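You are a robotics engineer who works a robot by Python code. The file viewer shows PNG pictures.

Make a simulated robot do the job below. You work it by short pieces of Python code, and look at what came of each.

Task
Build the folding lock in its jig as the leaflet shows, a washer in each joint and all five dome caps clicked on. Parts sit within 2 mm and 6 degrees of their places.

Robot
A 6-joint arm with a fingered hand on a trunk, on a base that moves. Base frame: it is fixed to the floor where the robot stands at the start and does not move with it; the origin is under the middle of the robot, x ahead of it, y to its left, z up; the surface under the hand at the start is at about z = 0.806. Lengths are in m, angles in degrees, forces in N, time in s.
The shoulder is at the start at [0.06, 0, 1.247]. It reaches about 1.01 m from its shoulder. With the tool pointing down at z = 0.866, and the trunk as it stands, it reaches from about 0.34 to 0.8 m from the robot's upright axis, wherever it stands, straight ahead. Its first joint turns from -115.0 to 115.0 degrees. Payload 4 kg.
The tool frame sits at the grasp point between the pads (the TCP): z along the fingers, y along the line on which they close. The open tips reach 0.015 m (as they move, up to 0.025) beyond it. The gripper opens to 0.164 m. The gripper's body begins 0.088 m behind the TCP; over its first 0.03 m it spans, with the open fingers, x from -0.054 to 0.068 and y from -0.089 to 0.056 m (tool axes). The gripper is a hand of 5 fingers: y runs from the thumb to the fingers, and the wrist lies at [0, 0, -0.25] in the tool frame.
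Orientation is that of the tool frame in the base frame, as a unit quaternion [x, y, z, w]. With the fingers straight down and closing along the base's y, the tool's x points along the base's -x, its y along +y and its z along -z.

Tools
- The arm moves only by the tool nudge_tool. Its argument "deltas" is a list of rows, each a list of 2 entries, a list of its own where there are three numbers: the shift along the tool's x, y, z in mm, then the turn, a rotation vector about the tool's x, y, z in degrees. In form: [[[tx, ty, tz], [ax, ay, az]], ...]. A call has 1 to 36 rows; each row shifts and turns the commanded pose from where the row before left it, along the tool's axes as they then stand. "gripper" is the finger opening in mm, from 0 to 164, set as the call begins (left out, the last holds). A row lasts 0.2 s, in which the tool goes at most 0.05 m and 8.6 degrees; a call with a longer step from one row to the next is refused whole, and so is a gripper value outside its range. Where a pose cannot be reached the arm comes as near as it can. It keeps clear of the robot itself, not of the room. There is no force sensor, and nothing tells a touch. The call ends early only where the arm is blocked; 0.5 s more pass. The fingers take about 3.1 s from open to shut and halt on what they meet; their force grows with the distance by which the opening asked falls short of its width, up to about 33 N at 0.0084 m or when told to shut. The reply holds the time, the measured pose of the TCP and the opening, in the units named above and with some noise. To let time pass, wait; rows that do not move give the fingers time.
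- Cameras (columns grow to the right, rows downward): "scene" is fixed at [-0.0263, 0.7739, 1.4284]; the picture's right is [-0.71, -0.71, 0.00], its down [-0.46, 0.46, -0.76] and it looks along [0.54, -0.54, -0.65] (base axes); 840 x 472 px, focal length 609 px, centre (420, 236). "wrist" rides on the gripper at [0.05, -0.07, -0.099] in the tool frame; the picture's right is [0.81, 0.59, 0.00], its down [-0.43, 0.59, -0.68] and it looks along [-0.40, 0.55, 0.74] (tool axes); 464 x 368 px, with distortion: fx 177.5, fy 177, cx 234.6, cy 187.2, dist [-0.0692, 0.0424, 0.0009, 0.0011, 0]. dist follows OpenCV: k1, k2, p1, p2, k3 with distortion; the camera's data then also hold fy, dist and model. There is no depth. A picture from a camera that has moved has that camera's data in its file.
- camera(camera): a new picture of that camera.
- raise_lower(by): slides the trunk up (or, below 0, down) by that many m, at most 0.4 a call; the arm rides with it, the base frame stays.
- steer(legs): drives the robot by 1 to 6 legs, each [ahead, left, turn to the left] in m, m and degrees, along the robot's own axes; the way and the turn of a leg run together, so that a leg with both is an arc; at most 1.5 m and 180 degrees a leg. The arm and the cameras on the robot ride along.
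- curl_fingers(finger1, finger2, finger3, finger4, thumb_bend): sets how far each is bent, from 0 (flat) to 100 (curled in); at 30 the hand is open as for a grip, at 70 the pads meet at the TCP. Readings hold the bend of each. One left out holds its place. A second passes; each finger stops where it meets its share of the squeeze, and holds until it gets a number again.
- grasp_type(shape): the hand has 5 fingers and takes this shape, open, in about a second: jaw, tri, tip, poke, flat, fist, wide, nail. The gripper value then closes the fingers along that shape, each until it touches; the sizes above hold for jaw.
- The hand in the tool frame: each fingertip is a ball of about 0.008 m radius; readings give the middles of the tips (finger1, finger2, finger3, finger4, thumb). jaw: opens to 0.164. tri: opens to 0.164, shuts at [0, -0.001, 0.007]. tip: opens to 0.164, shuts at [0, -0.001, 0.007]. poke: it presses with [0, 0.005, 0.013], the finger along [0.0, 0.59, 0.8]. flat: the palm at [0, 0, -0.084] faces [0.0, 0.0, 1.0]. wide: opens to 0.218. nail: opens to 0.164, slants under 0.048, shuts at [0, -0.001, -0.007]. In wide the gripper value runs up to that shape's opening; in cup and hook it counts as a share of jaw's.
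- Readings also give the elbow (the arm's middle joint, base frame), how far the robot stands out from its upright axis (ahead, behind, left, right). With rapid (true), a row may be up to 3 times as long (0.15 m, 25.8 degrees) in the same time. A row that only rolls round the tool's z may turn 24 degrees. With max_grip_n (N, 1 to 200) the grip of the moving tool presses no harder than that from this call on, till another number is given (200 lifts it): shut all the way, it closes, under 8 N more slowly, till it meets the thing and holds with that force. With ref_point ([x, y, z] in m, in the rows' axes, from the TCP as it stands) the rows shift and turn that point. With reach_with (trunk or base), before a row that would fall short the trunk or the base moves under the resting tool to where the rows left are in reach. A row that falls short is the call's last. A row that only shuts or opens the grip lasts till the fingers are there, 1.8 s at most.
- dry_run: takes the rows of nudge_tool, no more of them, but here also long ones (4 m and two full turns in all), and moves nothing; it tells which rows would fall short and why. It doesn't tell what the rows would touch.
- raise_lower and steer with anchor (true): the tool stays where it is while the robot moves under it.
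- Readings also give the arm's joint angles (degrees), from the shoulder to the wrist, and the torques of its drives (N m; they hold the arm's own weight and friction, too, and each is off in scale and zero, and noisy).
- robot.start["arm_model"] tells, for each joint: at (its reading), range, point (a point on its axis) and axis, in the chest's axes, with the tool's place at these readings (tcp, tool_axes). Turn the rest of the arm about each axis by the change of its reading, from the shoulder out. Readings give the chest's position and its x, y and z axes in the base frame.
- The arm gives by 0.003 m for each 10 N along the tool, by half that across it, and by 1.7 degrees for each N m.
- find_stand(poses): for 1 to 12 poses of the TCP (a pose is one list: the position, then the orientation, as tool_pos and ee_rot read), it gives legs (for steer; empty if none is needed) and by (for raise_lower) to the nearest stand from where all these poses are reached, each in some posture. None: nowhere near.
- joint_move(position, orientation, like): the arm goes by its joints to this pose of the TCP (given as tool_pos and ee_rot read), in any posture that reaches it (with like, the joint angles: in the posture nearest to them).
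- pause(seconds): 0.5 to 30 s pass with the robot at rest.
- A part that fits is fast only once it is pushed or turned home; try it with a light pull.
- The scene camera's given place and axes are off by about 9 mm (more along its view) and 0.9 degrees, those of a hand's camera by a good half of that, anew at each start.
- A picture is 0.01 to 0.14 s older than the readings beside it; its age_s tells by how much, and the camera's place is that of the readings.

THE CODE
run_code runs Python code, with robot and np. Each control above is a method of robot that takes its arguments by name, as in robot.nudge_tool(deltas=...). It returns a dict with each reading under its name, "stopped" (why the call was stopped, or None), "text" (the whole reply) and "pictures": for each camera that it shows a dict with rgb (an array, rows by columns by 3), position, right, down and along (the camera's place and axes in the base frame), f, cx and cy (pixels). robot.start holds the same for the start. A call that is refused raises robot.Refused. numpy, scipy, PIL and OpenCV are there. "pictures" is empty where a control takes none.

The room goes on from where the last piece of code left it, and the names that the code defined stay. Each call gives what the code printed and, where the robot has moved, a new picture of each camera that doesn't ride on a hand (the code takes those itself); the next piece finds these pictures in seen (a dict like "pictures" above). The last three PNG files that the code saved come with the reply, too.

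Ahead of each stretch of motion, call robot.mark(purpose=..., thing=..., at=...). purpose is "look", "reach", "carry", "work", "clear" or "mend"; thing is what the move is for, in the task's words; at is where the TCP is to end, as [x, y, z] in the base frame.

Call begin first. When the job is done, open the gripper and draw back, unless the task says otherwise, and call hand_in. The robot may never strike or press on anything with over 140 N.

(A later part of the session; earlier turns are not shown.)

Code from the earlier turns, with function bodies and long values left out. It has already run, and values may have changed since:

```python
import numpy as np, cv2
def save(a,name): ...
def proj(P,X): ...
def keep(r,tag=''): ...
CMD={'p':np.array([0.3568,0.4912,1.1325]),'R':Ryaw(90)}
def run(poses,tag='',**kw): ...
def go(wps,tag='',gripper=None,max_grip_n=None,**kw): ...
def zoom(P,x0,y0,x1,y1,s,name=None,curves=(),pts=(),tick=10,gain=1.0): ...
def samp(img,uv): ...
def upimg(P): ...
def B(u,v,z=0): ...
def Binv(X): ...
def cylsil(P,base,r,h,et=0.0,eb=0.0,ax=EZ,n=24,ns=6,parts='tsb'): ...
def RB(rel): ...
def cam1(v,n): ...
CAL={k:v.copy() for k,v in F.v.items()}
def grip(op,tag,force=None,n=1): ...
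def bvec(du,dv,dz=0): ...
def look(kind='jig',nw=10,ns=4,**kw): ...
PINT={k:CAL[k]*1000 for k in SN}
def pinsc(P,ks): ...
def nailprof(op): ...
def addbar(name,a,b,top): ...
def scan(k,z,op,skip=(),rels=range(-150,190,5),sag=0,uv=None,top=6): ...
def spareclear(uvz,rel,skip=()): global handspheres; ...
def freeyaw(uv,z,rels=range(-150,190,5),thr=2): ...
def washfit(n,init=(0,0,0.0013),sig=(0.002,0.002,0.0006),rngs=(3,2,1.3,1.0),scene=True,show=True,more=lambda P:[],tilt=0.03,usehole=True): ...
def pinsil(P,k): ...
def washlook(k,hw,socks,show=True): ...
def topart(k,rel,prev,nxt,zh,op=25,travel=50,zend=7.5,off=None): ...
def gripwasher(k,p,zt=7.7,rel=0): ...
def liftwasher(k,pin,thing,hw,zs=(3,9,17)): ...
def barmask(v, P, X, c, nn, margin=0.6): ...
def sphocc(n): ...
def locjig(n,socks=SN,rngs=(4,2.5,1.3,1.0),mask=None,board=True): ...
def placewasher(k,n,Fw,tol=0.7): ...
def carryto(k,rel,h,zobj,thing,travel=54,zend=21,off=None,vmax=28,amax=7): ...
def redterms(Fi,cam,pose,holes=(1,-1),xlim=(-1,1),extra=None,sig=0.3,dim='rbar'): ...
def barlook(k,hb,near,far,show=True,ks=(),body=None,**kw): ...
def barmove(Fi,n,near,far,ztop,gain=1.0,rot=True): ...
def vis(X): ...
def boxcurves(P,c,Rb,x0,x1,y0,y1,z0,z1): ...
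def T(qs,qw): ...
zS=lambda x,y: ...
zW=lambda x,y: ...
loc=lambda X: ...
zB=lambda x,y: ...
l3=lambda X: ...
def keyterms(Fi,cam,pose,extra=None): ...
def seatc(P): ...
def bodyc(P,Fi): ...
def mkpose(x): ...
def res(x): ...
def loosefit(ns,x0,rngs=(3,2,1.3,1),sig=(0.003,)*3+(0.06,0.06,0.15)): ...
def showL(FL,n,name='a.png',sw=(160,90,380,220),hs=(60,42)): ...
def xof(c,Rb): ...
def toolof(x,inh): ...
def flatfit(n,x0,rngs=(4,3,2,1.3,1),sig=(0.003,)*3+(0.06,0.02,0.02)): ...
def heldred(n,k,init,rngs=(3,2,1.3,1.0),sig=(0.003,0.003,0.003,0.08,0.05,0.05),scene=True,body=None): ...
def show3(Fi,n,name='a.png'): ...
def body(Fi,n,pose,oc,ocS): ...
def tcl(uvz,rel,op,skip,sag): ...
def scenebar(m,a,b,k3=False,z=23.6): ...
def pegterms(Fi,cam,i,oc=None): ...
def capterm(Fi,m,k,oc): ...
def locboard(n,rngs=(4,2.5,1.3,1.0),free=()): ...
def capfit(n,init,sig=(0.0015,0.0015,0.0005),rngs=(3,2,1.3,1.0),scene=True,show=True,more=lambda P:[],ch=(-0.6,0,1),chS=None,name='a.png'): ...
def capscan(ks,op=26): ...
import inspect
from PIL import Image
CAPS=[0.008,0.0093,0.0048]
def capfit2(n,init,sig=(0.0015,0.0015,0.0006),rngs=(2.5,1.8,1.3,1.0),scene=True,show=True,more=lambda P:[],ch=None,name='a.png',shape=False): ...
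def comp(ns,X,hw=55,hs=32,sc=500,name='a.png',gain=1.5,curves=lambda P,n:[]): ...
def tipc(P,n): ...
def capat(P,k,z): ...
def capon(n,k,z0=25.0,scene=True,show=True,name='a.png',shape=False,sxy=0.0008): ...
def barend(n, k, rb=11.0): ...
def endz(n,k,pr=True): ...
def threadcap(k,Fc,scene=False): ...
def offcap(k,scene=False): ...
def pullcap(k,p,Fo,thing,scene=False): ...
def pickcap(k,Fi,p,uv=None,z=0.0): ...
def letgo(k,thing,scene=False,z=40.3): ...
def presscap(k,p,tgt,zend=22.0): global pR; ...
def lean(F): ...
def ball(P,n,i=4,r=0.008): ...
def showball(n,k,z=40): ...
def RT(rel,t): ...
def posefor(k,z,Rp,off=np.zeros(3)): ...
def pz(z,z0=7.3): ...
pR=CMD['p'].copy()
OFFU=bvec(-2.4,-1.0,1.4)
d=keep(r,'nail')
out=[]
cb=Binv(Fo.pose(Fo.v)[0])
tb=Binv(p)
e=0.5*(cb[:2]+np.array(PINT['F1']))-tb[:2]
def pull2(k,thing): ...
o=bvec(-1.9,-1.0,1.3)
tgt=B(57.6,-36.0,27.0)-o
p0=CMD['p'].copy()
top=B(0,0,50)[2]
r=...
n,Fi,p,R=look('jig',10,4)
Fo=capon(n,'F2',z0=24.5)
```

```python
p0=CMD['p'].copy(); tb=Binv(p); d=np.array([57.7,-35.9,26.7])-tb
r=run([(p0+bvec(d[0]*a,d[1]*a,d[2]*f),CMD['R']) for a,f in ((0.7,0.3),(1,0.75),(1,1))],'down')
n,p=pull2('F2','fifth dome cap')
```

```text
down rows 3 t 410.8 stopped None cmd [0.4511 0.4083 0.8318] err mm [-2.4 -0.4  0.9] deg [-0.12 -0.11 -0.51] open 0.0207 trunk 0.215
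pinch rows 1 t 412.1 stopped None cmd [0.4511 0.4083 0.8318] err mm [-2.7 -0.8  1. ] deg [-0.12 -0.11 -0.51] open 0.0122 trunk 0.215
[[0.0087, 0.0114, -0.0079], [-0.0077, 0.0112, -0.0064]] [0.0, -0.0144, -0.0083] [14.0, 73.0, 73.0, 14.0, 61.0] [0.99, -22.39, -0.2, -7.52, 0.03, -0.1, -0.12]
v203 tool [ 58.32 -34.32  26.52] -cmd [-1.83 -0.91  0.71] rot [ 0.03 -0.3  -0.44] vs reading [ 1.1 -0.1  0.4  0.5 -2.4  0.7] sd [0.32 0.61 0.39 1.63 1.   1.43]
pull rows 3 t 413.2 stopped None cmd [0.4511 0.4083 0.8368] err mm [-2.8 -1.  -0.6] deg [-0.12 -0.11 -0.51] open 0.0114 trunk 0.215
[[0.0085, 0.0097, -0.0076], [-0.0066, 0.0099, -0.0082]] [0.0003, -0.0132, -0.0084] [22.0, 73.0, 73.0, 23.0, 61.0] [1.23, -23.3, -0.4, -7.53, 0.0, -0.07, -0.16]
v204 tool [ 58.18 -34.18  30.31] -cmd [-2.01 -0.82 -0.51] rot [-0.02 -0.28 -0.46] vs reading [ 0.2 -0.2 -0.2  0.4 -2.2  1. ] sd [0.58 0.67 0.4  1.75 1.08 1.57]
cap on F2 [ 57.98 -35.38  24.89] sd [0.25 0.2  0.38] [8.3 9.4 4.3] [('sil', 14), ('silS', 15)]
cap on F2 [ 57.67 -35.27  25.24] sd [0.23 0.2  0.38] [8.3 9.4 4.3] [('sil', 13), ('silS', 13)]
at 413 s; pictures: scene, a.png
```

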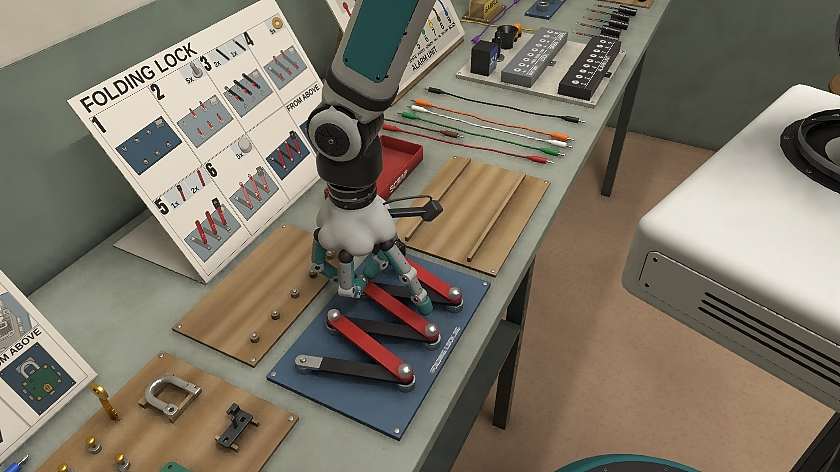

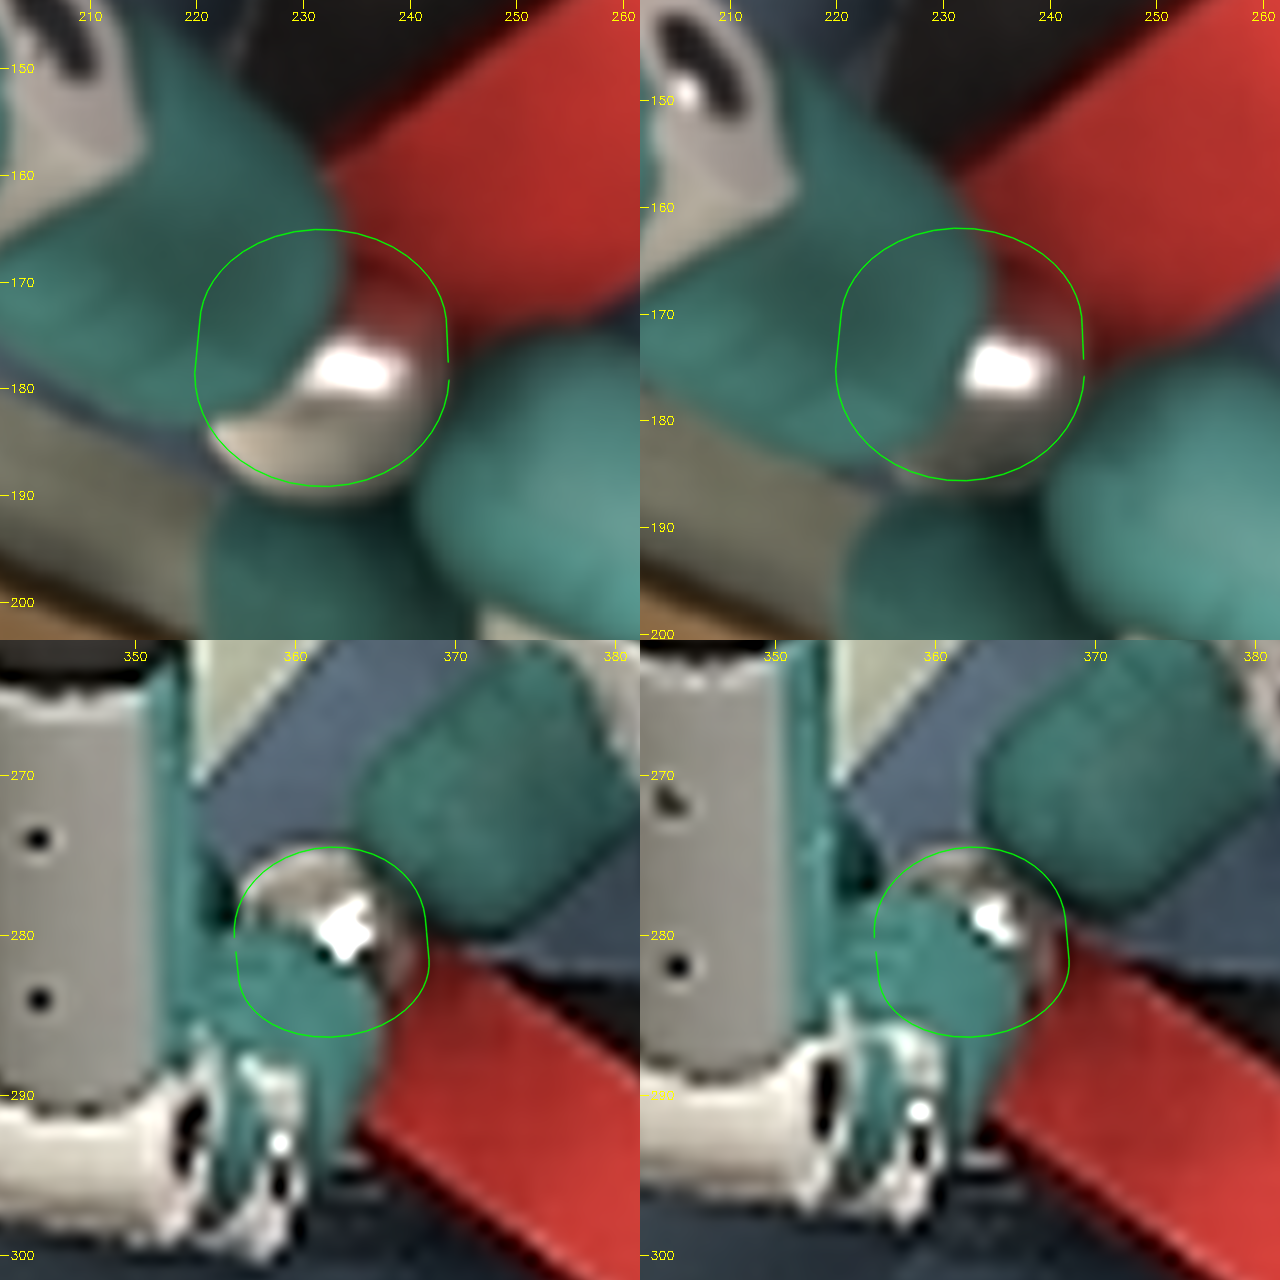

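```python
robot.mark(purpose='clear',thing='folding lock',at=list(B(30,-30,190)))
p0=CMD['p'].copy()
r=run([(p0,CMD['R'])]+[(p0+bvec(0,0,z),CMD['R']) for z in (4,14,28,42)],'let go',gripper=20,max_grip_n=200)
r=go([(CMD['p']+bvec(0,0,40),None),(B(30,-30,190),None)],'back',gripper=100,vmax=24,amax=9); print(r['opening'],r['shape'])
n,Fi,p,R=look('jig',12,8)
for k in ('N1','N2','N3','F1','F2'): F=capon(n,k,z0=24.6,show=False)
comp([n],B(0,0,20),hw=130,hs=120,sc=900,name='b.png',gain=1.15)
out=[]
for cam in ('Sv191','S'+n):
    P=cam1(CAL,cam); row=[]
    for k in ('N1','N2','N3','F1','F2'):
        q=np.round(proj(P,B(*PINT[k],22))[0]); h=16
        row.append(cv2.resize(zoom(P,q[0]-h,q[1]-h,q[0]+h,q[1]+h,330/2/h,gain=1.2,curves=[capat(P,k,24.3)]),(330,330)))
    out.append(np.hstack(row))
save(np.vstack(out),'a.png')
```

```text
let go rows 5 t 415.5 stopped None cmd [0.4511 0.4083 0.8788] err mm [-2.7 -1.6  0.4] deg [-0.12 -0.11 -0.51] open 0.0198 trunk 0.215
back rows 7 t 417.4 stopped None cmd [0.421  0.4026 0.996 ] err mm [-1.7 -1.   0.3] deg [-0.12 -0.23 -0.51] open 0.0995 trunk 0.215
0.0995 nail
v205 tool [ 27.83 -30.33 190.85] -cmd [-1.96 -0.99  0.85] rot [-0.04 -0.25 -0.39] vs reading [ 0.  -0.3  0.3 -1.  -1.5  1.7] sd [0.18 0.21 0.11 0.92 0.77 0.44]
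cap on N1 [-67.42  72.45  25.5 ] sd [0.12 0.13 0.18] [8.3 9.4 4.3] [('sil', 40), ('silS', 51)]
cap on N2 [-67.75   0.99  25.2 ] sd [0.11 0.13 0.2 ] [8.3 9.4 4.3] [('sil', 40), ('silS', 49)]
cap on N3 [-67.79 -71.69  24.84] sd [0.11 0.13 0.26] [8.3 9.4 4.3] [('sil', 22), ('silS', 52)]
cap on F1 [57.97 35.94 24.51] sd [0.19 0.17 0.26] [8.3 9.4 4.3] [('sil', 42), ('silS', 51)]
cap on F2 [ 57.54 -35.54  24.67] sd [0.19 0.18 0.29] [8.3 9.4 4.3] [('sil', 41), ('silS', 52)]
at 417 s; pictures: scene, b.png, a.png
```

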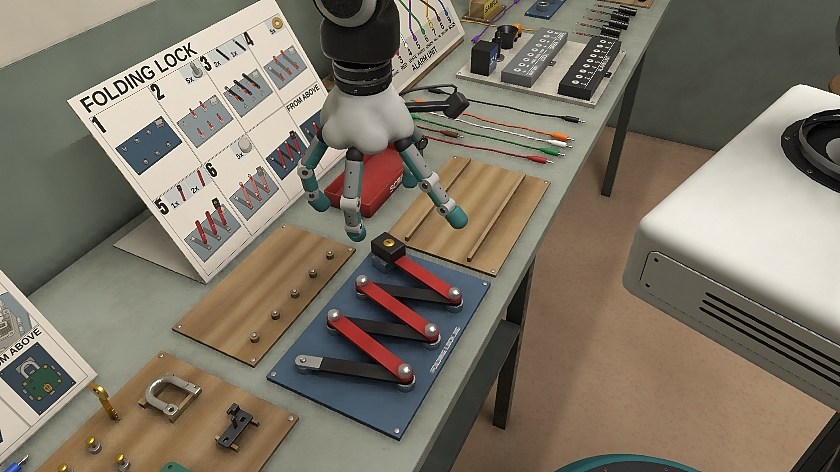

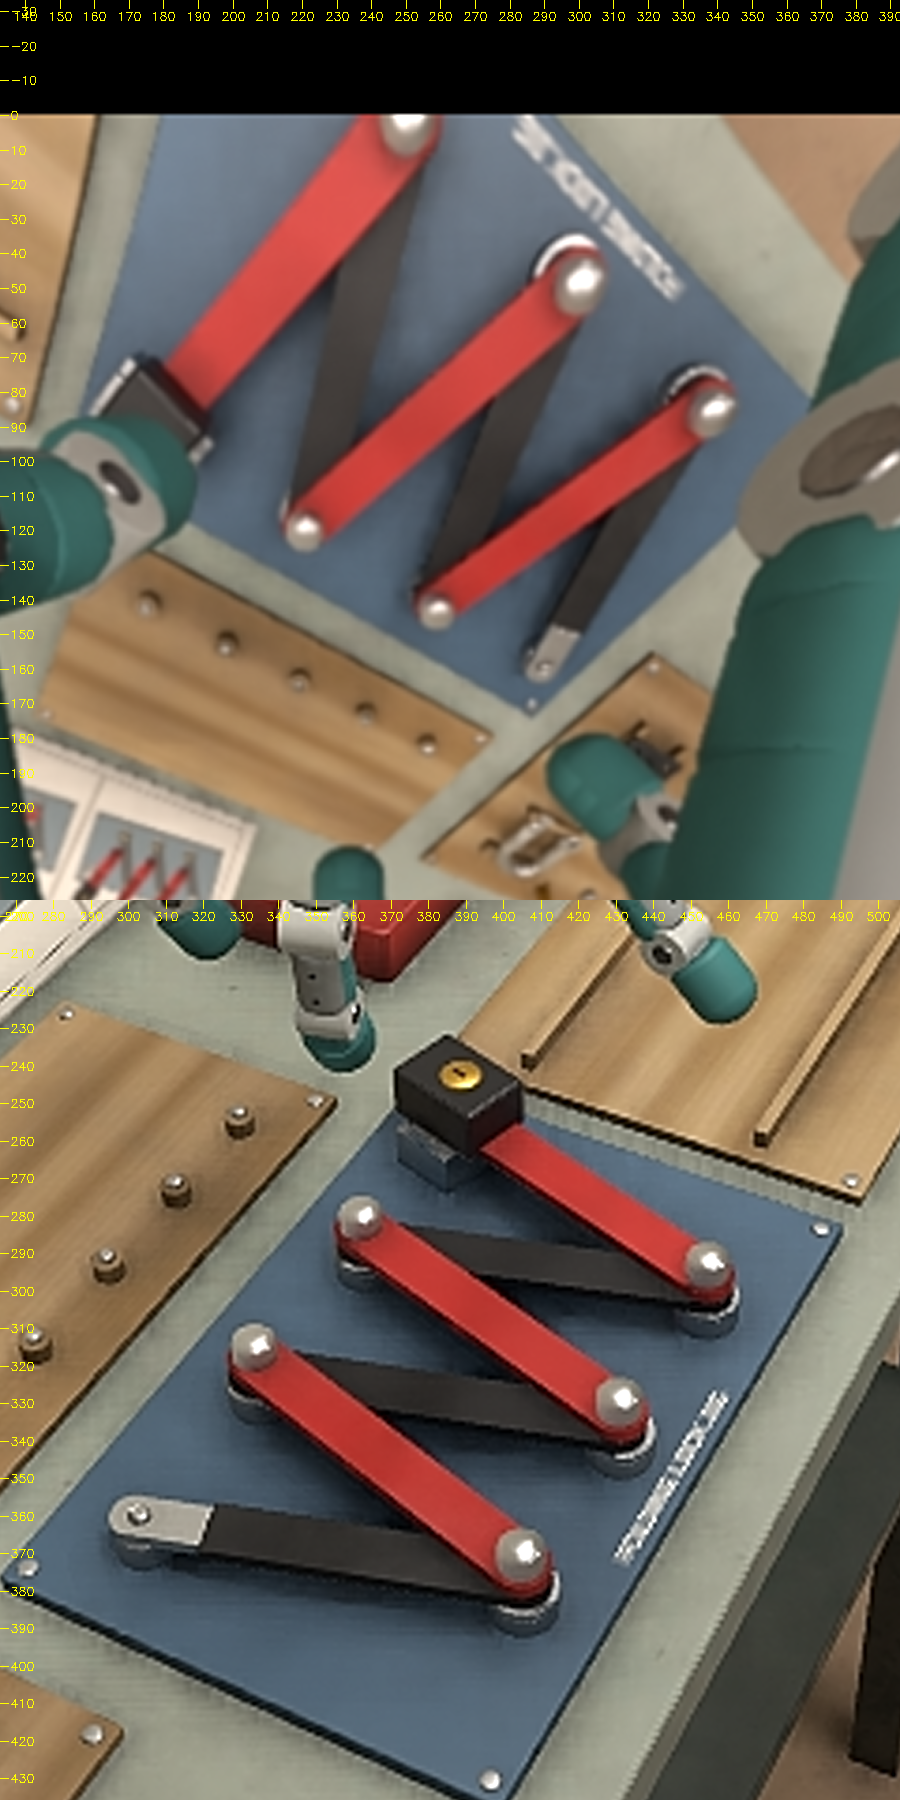

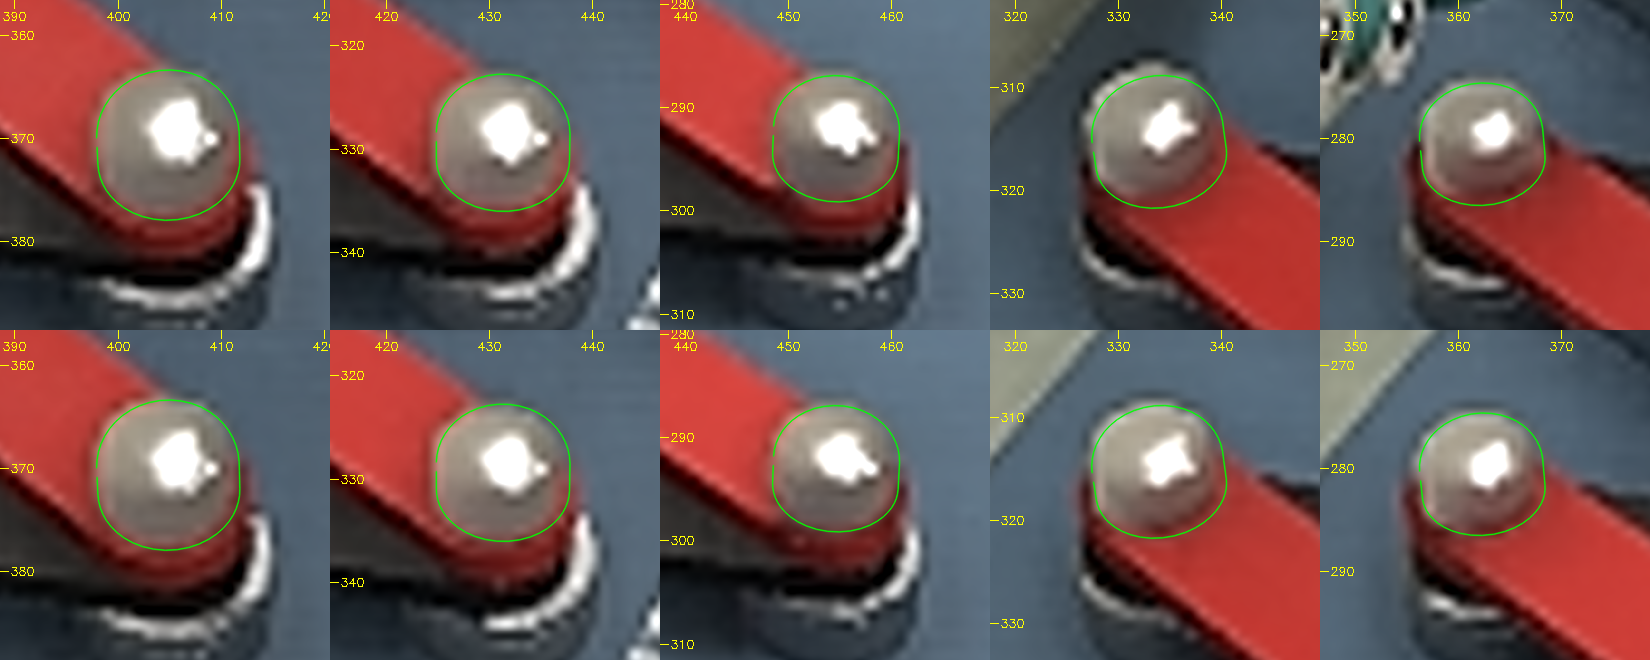

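```python
from scipy.ndimage import gaussian_filter1d as gf
def topz(cam,k,angs):
    P=cam1(CAL,cam); up=upimg(P); zs=np.arange(19,31,0.1); prof=[]
    for z in zs:
        q=proj(P,cylsil(P,B(*PINT[k],z),*CAPS,0.0003,parts='t',n=25))[angs]; prof.append(samp(up,(q+0.5)*3-0.5).astype(float).mean(0))
    prof=np.array(prof); g=-np.gradient(gf(prof[:,0]-0.5*prof[:,2],4)); return zs[10:-10][np.argmax(g[10:-10])]
A=[9,10,11,12,13]
for k,vs in (('N1',['v171','v173','v177']),('N2',['v167','v177']),('N3',['v152','v154','v177']),('F1',['v184','v191','v199']),('F2',['v191','v197'])):
    print(k,[(v,round(topz('S'+v,k,A),1)) for v in vs+[n]])
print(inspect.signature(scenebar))
try:
    for a,b in (('N1','F1'),('N2','F2')): scenebar('S'+n,a,b,k3=False)
except Exception as ex: print('ERR',ex)
s0=robot.start['pictures']['scene']['rgb']; s1=robot.camera(camera='scene')['pictures']['scene']['rgb']
Image.fromarray(np.vstack([s0,s1])).resize((1260,1416),Image.LANCZOS).save('s.png')
```

```text
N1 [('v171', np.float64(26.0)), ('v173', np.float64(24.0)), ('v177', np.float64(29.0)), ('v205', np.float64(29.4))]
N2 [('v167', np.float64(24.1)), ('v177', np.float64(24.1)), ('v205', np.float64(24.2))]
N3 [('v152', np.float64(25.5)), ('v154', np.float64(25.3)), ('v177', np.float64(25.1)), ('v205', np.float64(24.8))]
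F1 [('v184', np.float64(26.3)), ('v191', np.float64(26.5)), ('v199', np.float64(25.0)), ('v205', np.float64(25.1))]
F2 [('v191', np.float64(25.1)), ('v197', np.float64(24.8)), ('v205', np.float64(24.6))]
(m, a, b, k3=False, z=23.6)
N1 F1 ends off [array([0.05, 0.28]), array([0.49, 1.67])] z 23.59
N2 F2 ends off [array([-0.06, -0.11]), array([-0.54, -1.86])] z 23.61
at 417 s; pictures: s.png
```

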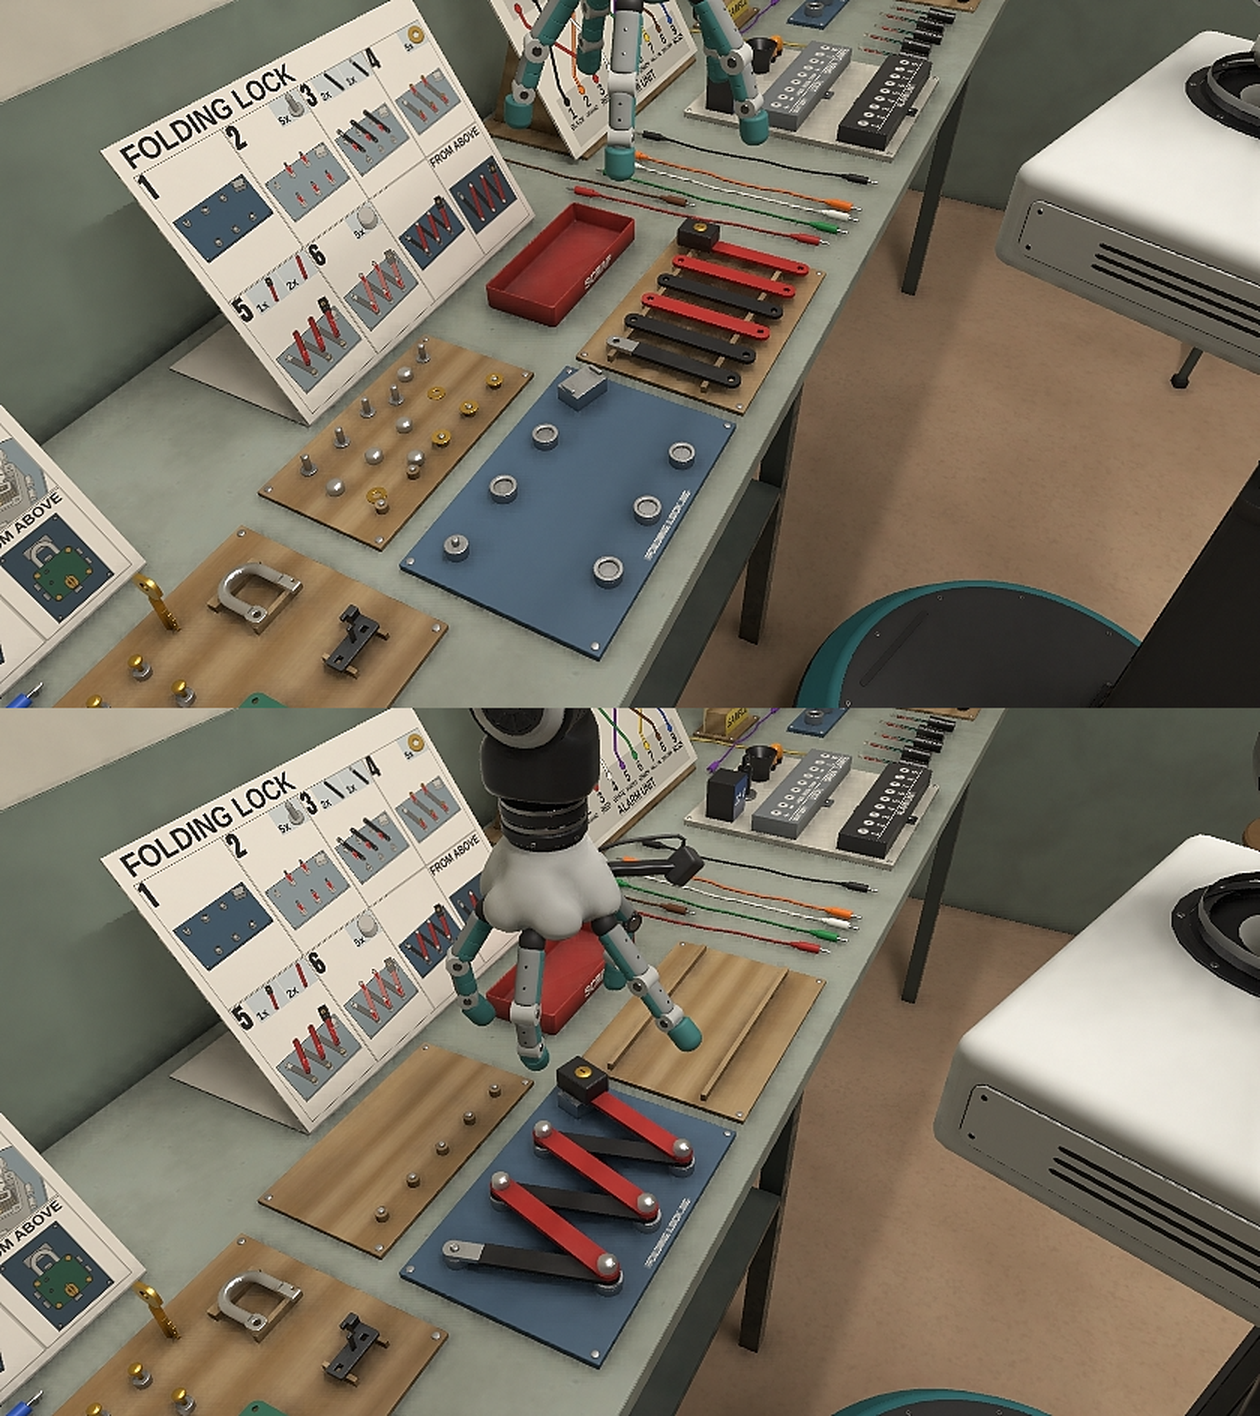

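```python
def topz2(cam,k,angs):
    P=cam1(CAL,cam); up=upimg(P); zs=np.arange(19,31,0.1); prof=[]
    for z in zs:
        q=proj(P,cylsil(P,B(*PINT[k],z),*CAPS,0.0003,parts='t',n=25))[angs]; prof.append(samp(up,(q+0.5)*3-0.5).astype(float).mean(0))
    prof=np.array(prof); g=-np.gradient(gf(prof[:,1],4)); return round(float(zs[10:-10][np.argmax(g[10:-10])]),1),q.mean(0).round(0)
for A in ([6,7,8,9],[15,16,17,18]):
    for k,vs in (('N1',['v171','v173','v177']),('N2',['v177']),('N3',['v177'])): print(A,k,[(v,*topz2('S'+v,k,A)) for v in vs+[n]])
for a,b in (('N1','F1'),('N2','F2')): scenebar('Sv142',a,b,k3=False)
# long edges only: sideways place of each bar, before the caps and now
def side(cam,a,b,z,red):
    P=cam1(CAL,cam); up=upimg(P); a=np.array(a,float); b=np.array(b,float); t=(b-a)/np.linalg.norm(b-a); nn=np.array([-t[1],t[0]]); out=[]
    if (B(*(a+nn),0)-B(*a,0))@(P['position']-B(*a,0))>0: nn=-nn   # far edge: top rim against the plate
    os_=np.arange(4,17,0.05)
    for f0,f1 in ((0.3,0.45),(0.55,0.7)) if not red else ((0.17,0.32),(0.68,0.83)):
        pr=np.array([samp(up,(proj(P,np.array([B(*(a+(b-a)*f+nn*o),z) for f in np.linspace(f0,f1,12)]))+0.5)*3-0.5).astype(float).mean(0) for o in os_])
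        s=-(pr[:,0]-pr[:,2]) if red else pr[:,2]; out.append(round(float(os_[20:-20][np.argmax(np.gradient(gf(s,8))[20:-20])]),2))
    return out
POST=(57.29,107.73); SEAT=(57.25,-107.9)
for nm,a,b,z,red in (('R1',PINT['N1'],PINT['F1'],23.6,1),('R2',PINT['N2'],PINT['F2'],23.6,1),('R3',PINT['N3'],SEAT,23.6,1),('K1',PINT['N1'],POST,17.3,0),('K2',PINT['N2'],PINT['F1'],17.3,0),('K3',PINT['N3'],PINT['F2'],17.3,0)):
    if nm=='R3': b=np.array(a)+(np.array(b)-a)*0.8
    print(nm,'before caps',side('Sv142',a,b,z,red),'now',side('S'+n,a,b,z,red))
```

```text
[6, 7, 8, 9] N1 [('v171', 25.7, array([400., 361.])), ('v173', 23.8, array([400., 361.])), ('v177', 23.6, array([400., 361.])), ('v205', 25.4, array([400., 361.]))]
[6, 7, 8, 9] N2 [('v177', 23.9, array([427., 320.])), ('v205', 24.6, array([427., 320.]))]
[6, 7, 8, 9] N3 [('v177', 25.0, array([451., 284.])), ('v205', 24.8, array([451., 284.]))]
[15, 16, 17, 18] N1 [('v171', 26.4, array([409., 361.])), ('v173', 20.0, array([409., 361.])), ('v177', 24.9, array([409., 361.])), ('v205', 24.8, array([409., 361.]))]
[15, 16, 17, 18] N2 [('v177', 24.2, array([435., 321.])), ('v205', 23.5, array([435., 321.]))]
[15, 16, 17, 18] N3 [('v177', 24.4, array([459., 285.])), ('v205', 24.1, array([459., 285.]))]
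N1 F1 ends off [array([-0.28,  0.07]), array([0.18, 1.53])] z 23.55
N2 F2 ends off [array([-0.13,  0.43]), array([-0.04,  0.62])] z 23.57
R1 before caps [10.45, 10.2] now [10.35, 10.25]
R2 before caps [10.15, 11.0] now [9.75, 9.8]
R3 before caps [10.6, 10.7] now [9.8, 10.35]
K1 before caps [6.85, 9.45] now [7.85, 10.15]
K2 before caps [7.0, 9.05] now [7.8, 10.1]
K3 before caps [13.5, 10.55] now [12.95, 10.15]
at 417 s; pictures: none, as the robot has not moved
```

```python
def both(cam,a,b,z,fs):
    P=cam1(CAL,cam); up=upimg(P); a=np.array(a,float); b=np.array(b,float); t=(b-a)/np.linalg.norm(b-a); nn=np.array([-t[1],t[0]]); out=[]
    os_=np.arange(-17,17,0.05)
    for f0,f1 in fs:
        pr=np.array([samp(up,(proj(P,np.array([B(*(a+(b-a)*f+nn*o),z) for f in np.linspace(f0,f1,12)]))+0.5)*3-0.5).astype(float).mean(0) for o in os_])
        g=np.gradient(gf(pr[:,0],8)); lo=os_[np.argmax(g)]; hi=os_[np.argmin(g)]; out.append((round(float(lo+hi)/2,2),round(float(hi-lo),1)))
    return out
for nm,a,b,fs in (('R1',PINT['N1'],PINT['F1'],((0.15,0.3),(0.7,0.85))),('R2',PINT['N2'],PINT['F2'],((0.15,0.3),(0.7,0.85))),('R3',PINT['N3'],SEAT,((0.15,0.3),(0.55,0.7)))):
    print(nm,'(centre offset, width)',both(n,a,b,23.0,fs),both('v197',a,b,23.0,fs[:1]))
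row=[];row2=[]
for v in ('v171','v173','v177',n):
    P=cam1(CAL,'S'+v); q=np.round(proj(P,B(*PINT['N1'],24))[0]); h=13
    row.append(cv2.resize(zoom(P,q[0]-h,q[1]-h,q[0]+h,q[1]+h,420/2/h,gain=1.3,curves=[capat(P,'N1',24.3)]),(420,420)))
for v in ('v142','v177','v197',n):
    P=cam1(CAL,'S'+v); q=np.round(proj(P,B(55,-107,32))[0]); h=30
    row2.append(cv2.resize(zoom(P,q[0]-h,q[1]-h,q[0]+h,q[1]+h,420/2/h,gain=1.4),(420,420)))
save(np.vstack([np.hstack(row),np.hstack(row2)]),'a.png')
```

```text
R1 (centre offset, width) [(1.03, 20.8), (1.2, 20.9)] [(-0.37, 20.6)]
R2 (centre offset, width) [(1.33, 20.6), (1.28, 20.7)] [(-0.22, 21.0)]
R3 (centre offset, width) [(0.68, 20.1), (0.28, 20.4)] [(-1.22, 21.1)]
at 417 s; pictures: a.png
```

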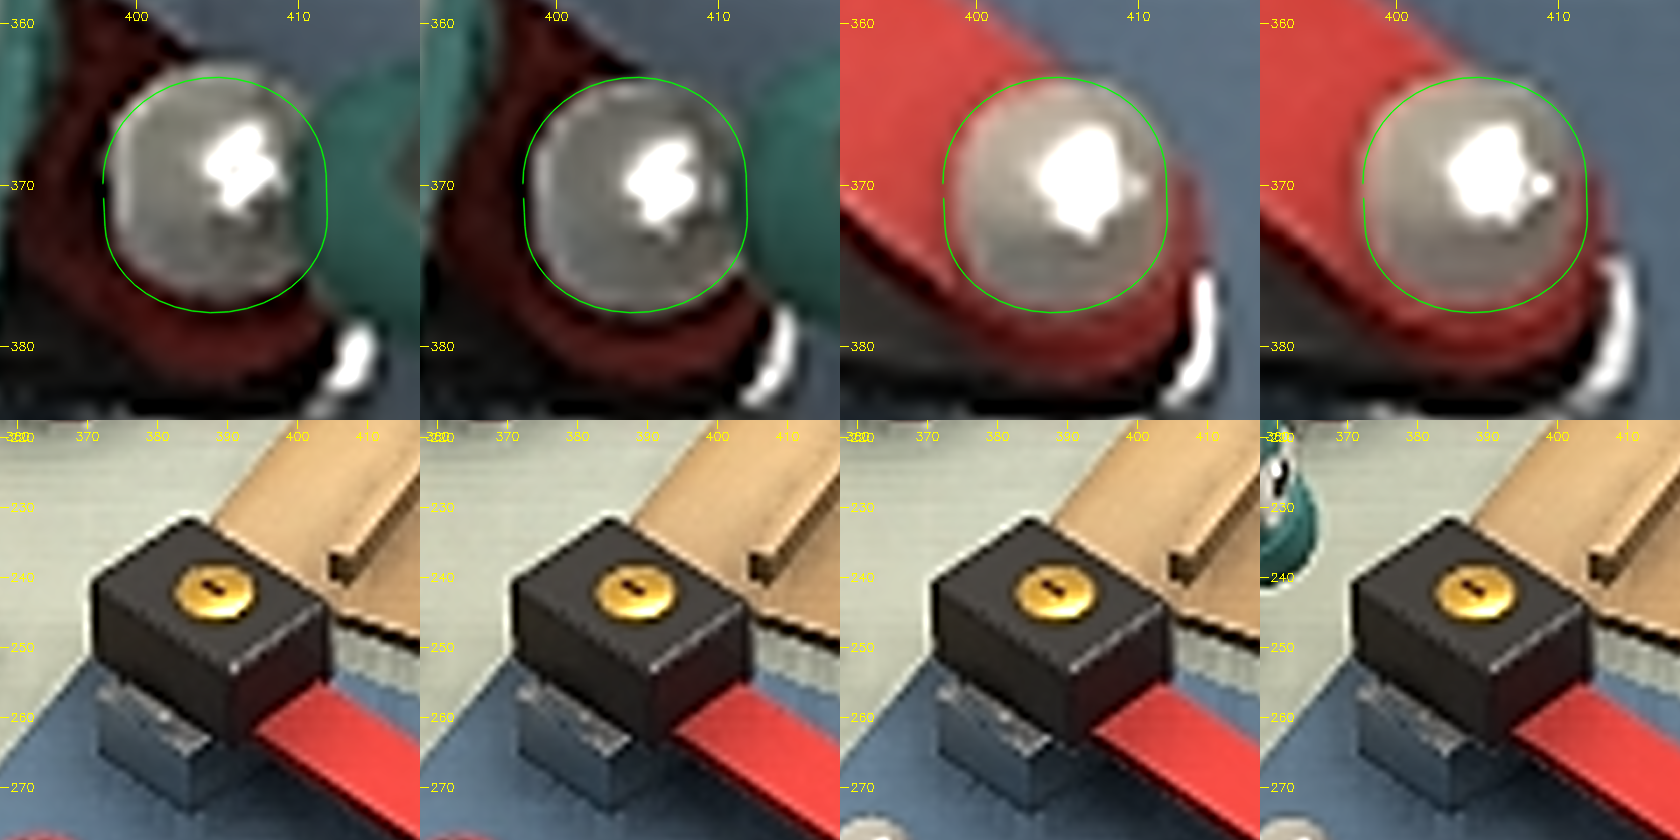

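Request:
hand_in()

```text
Handed in.
```

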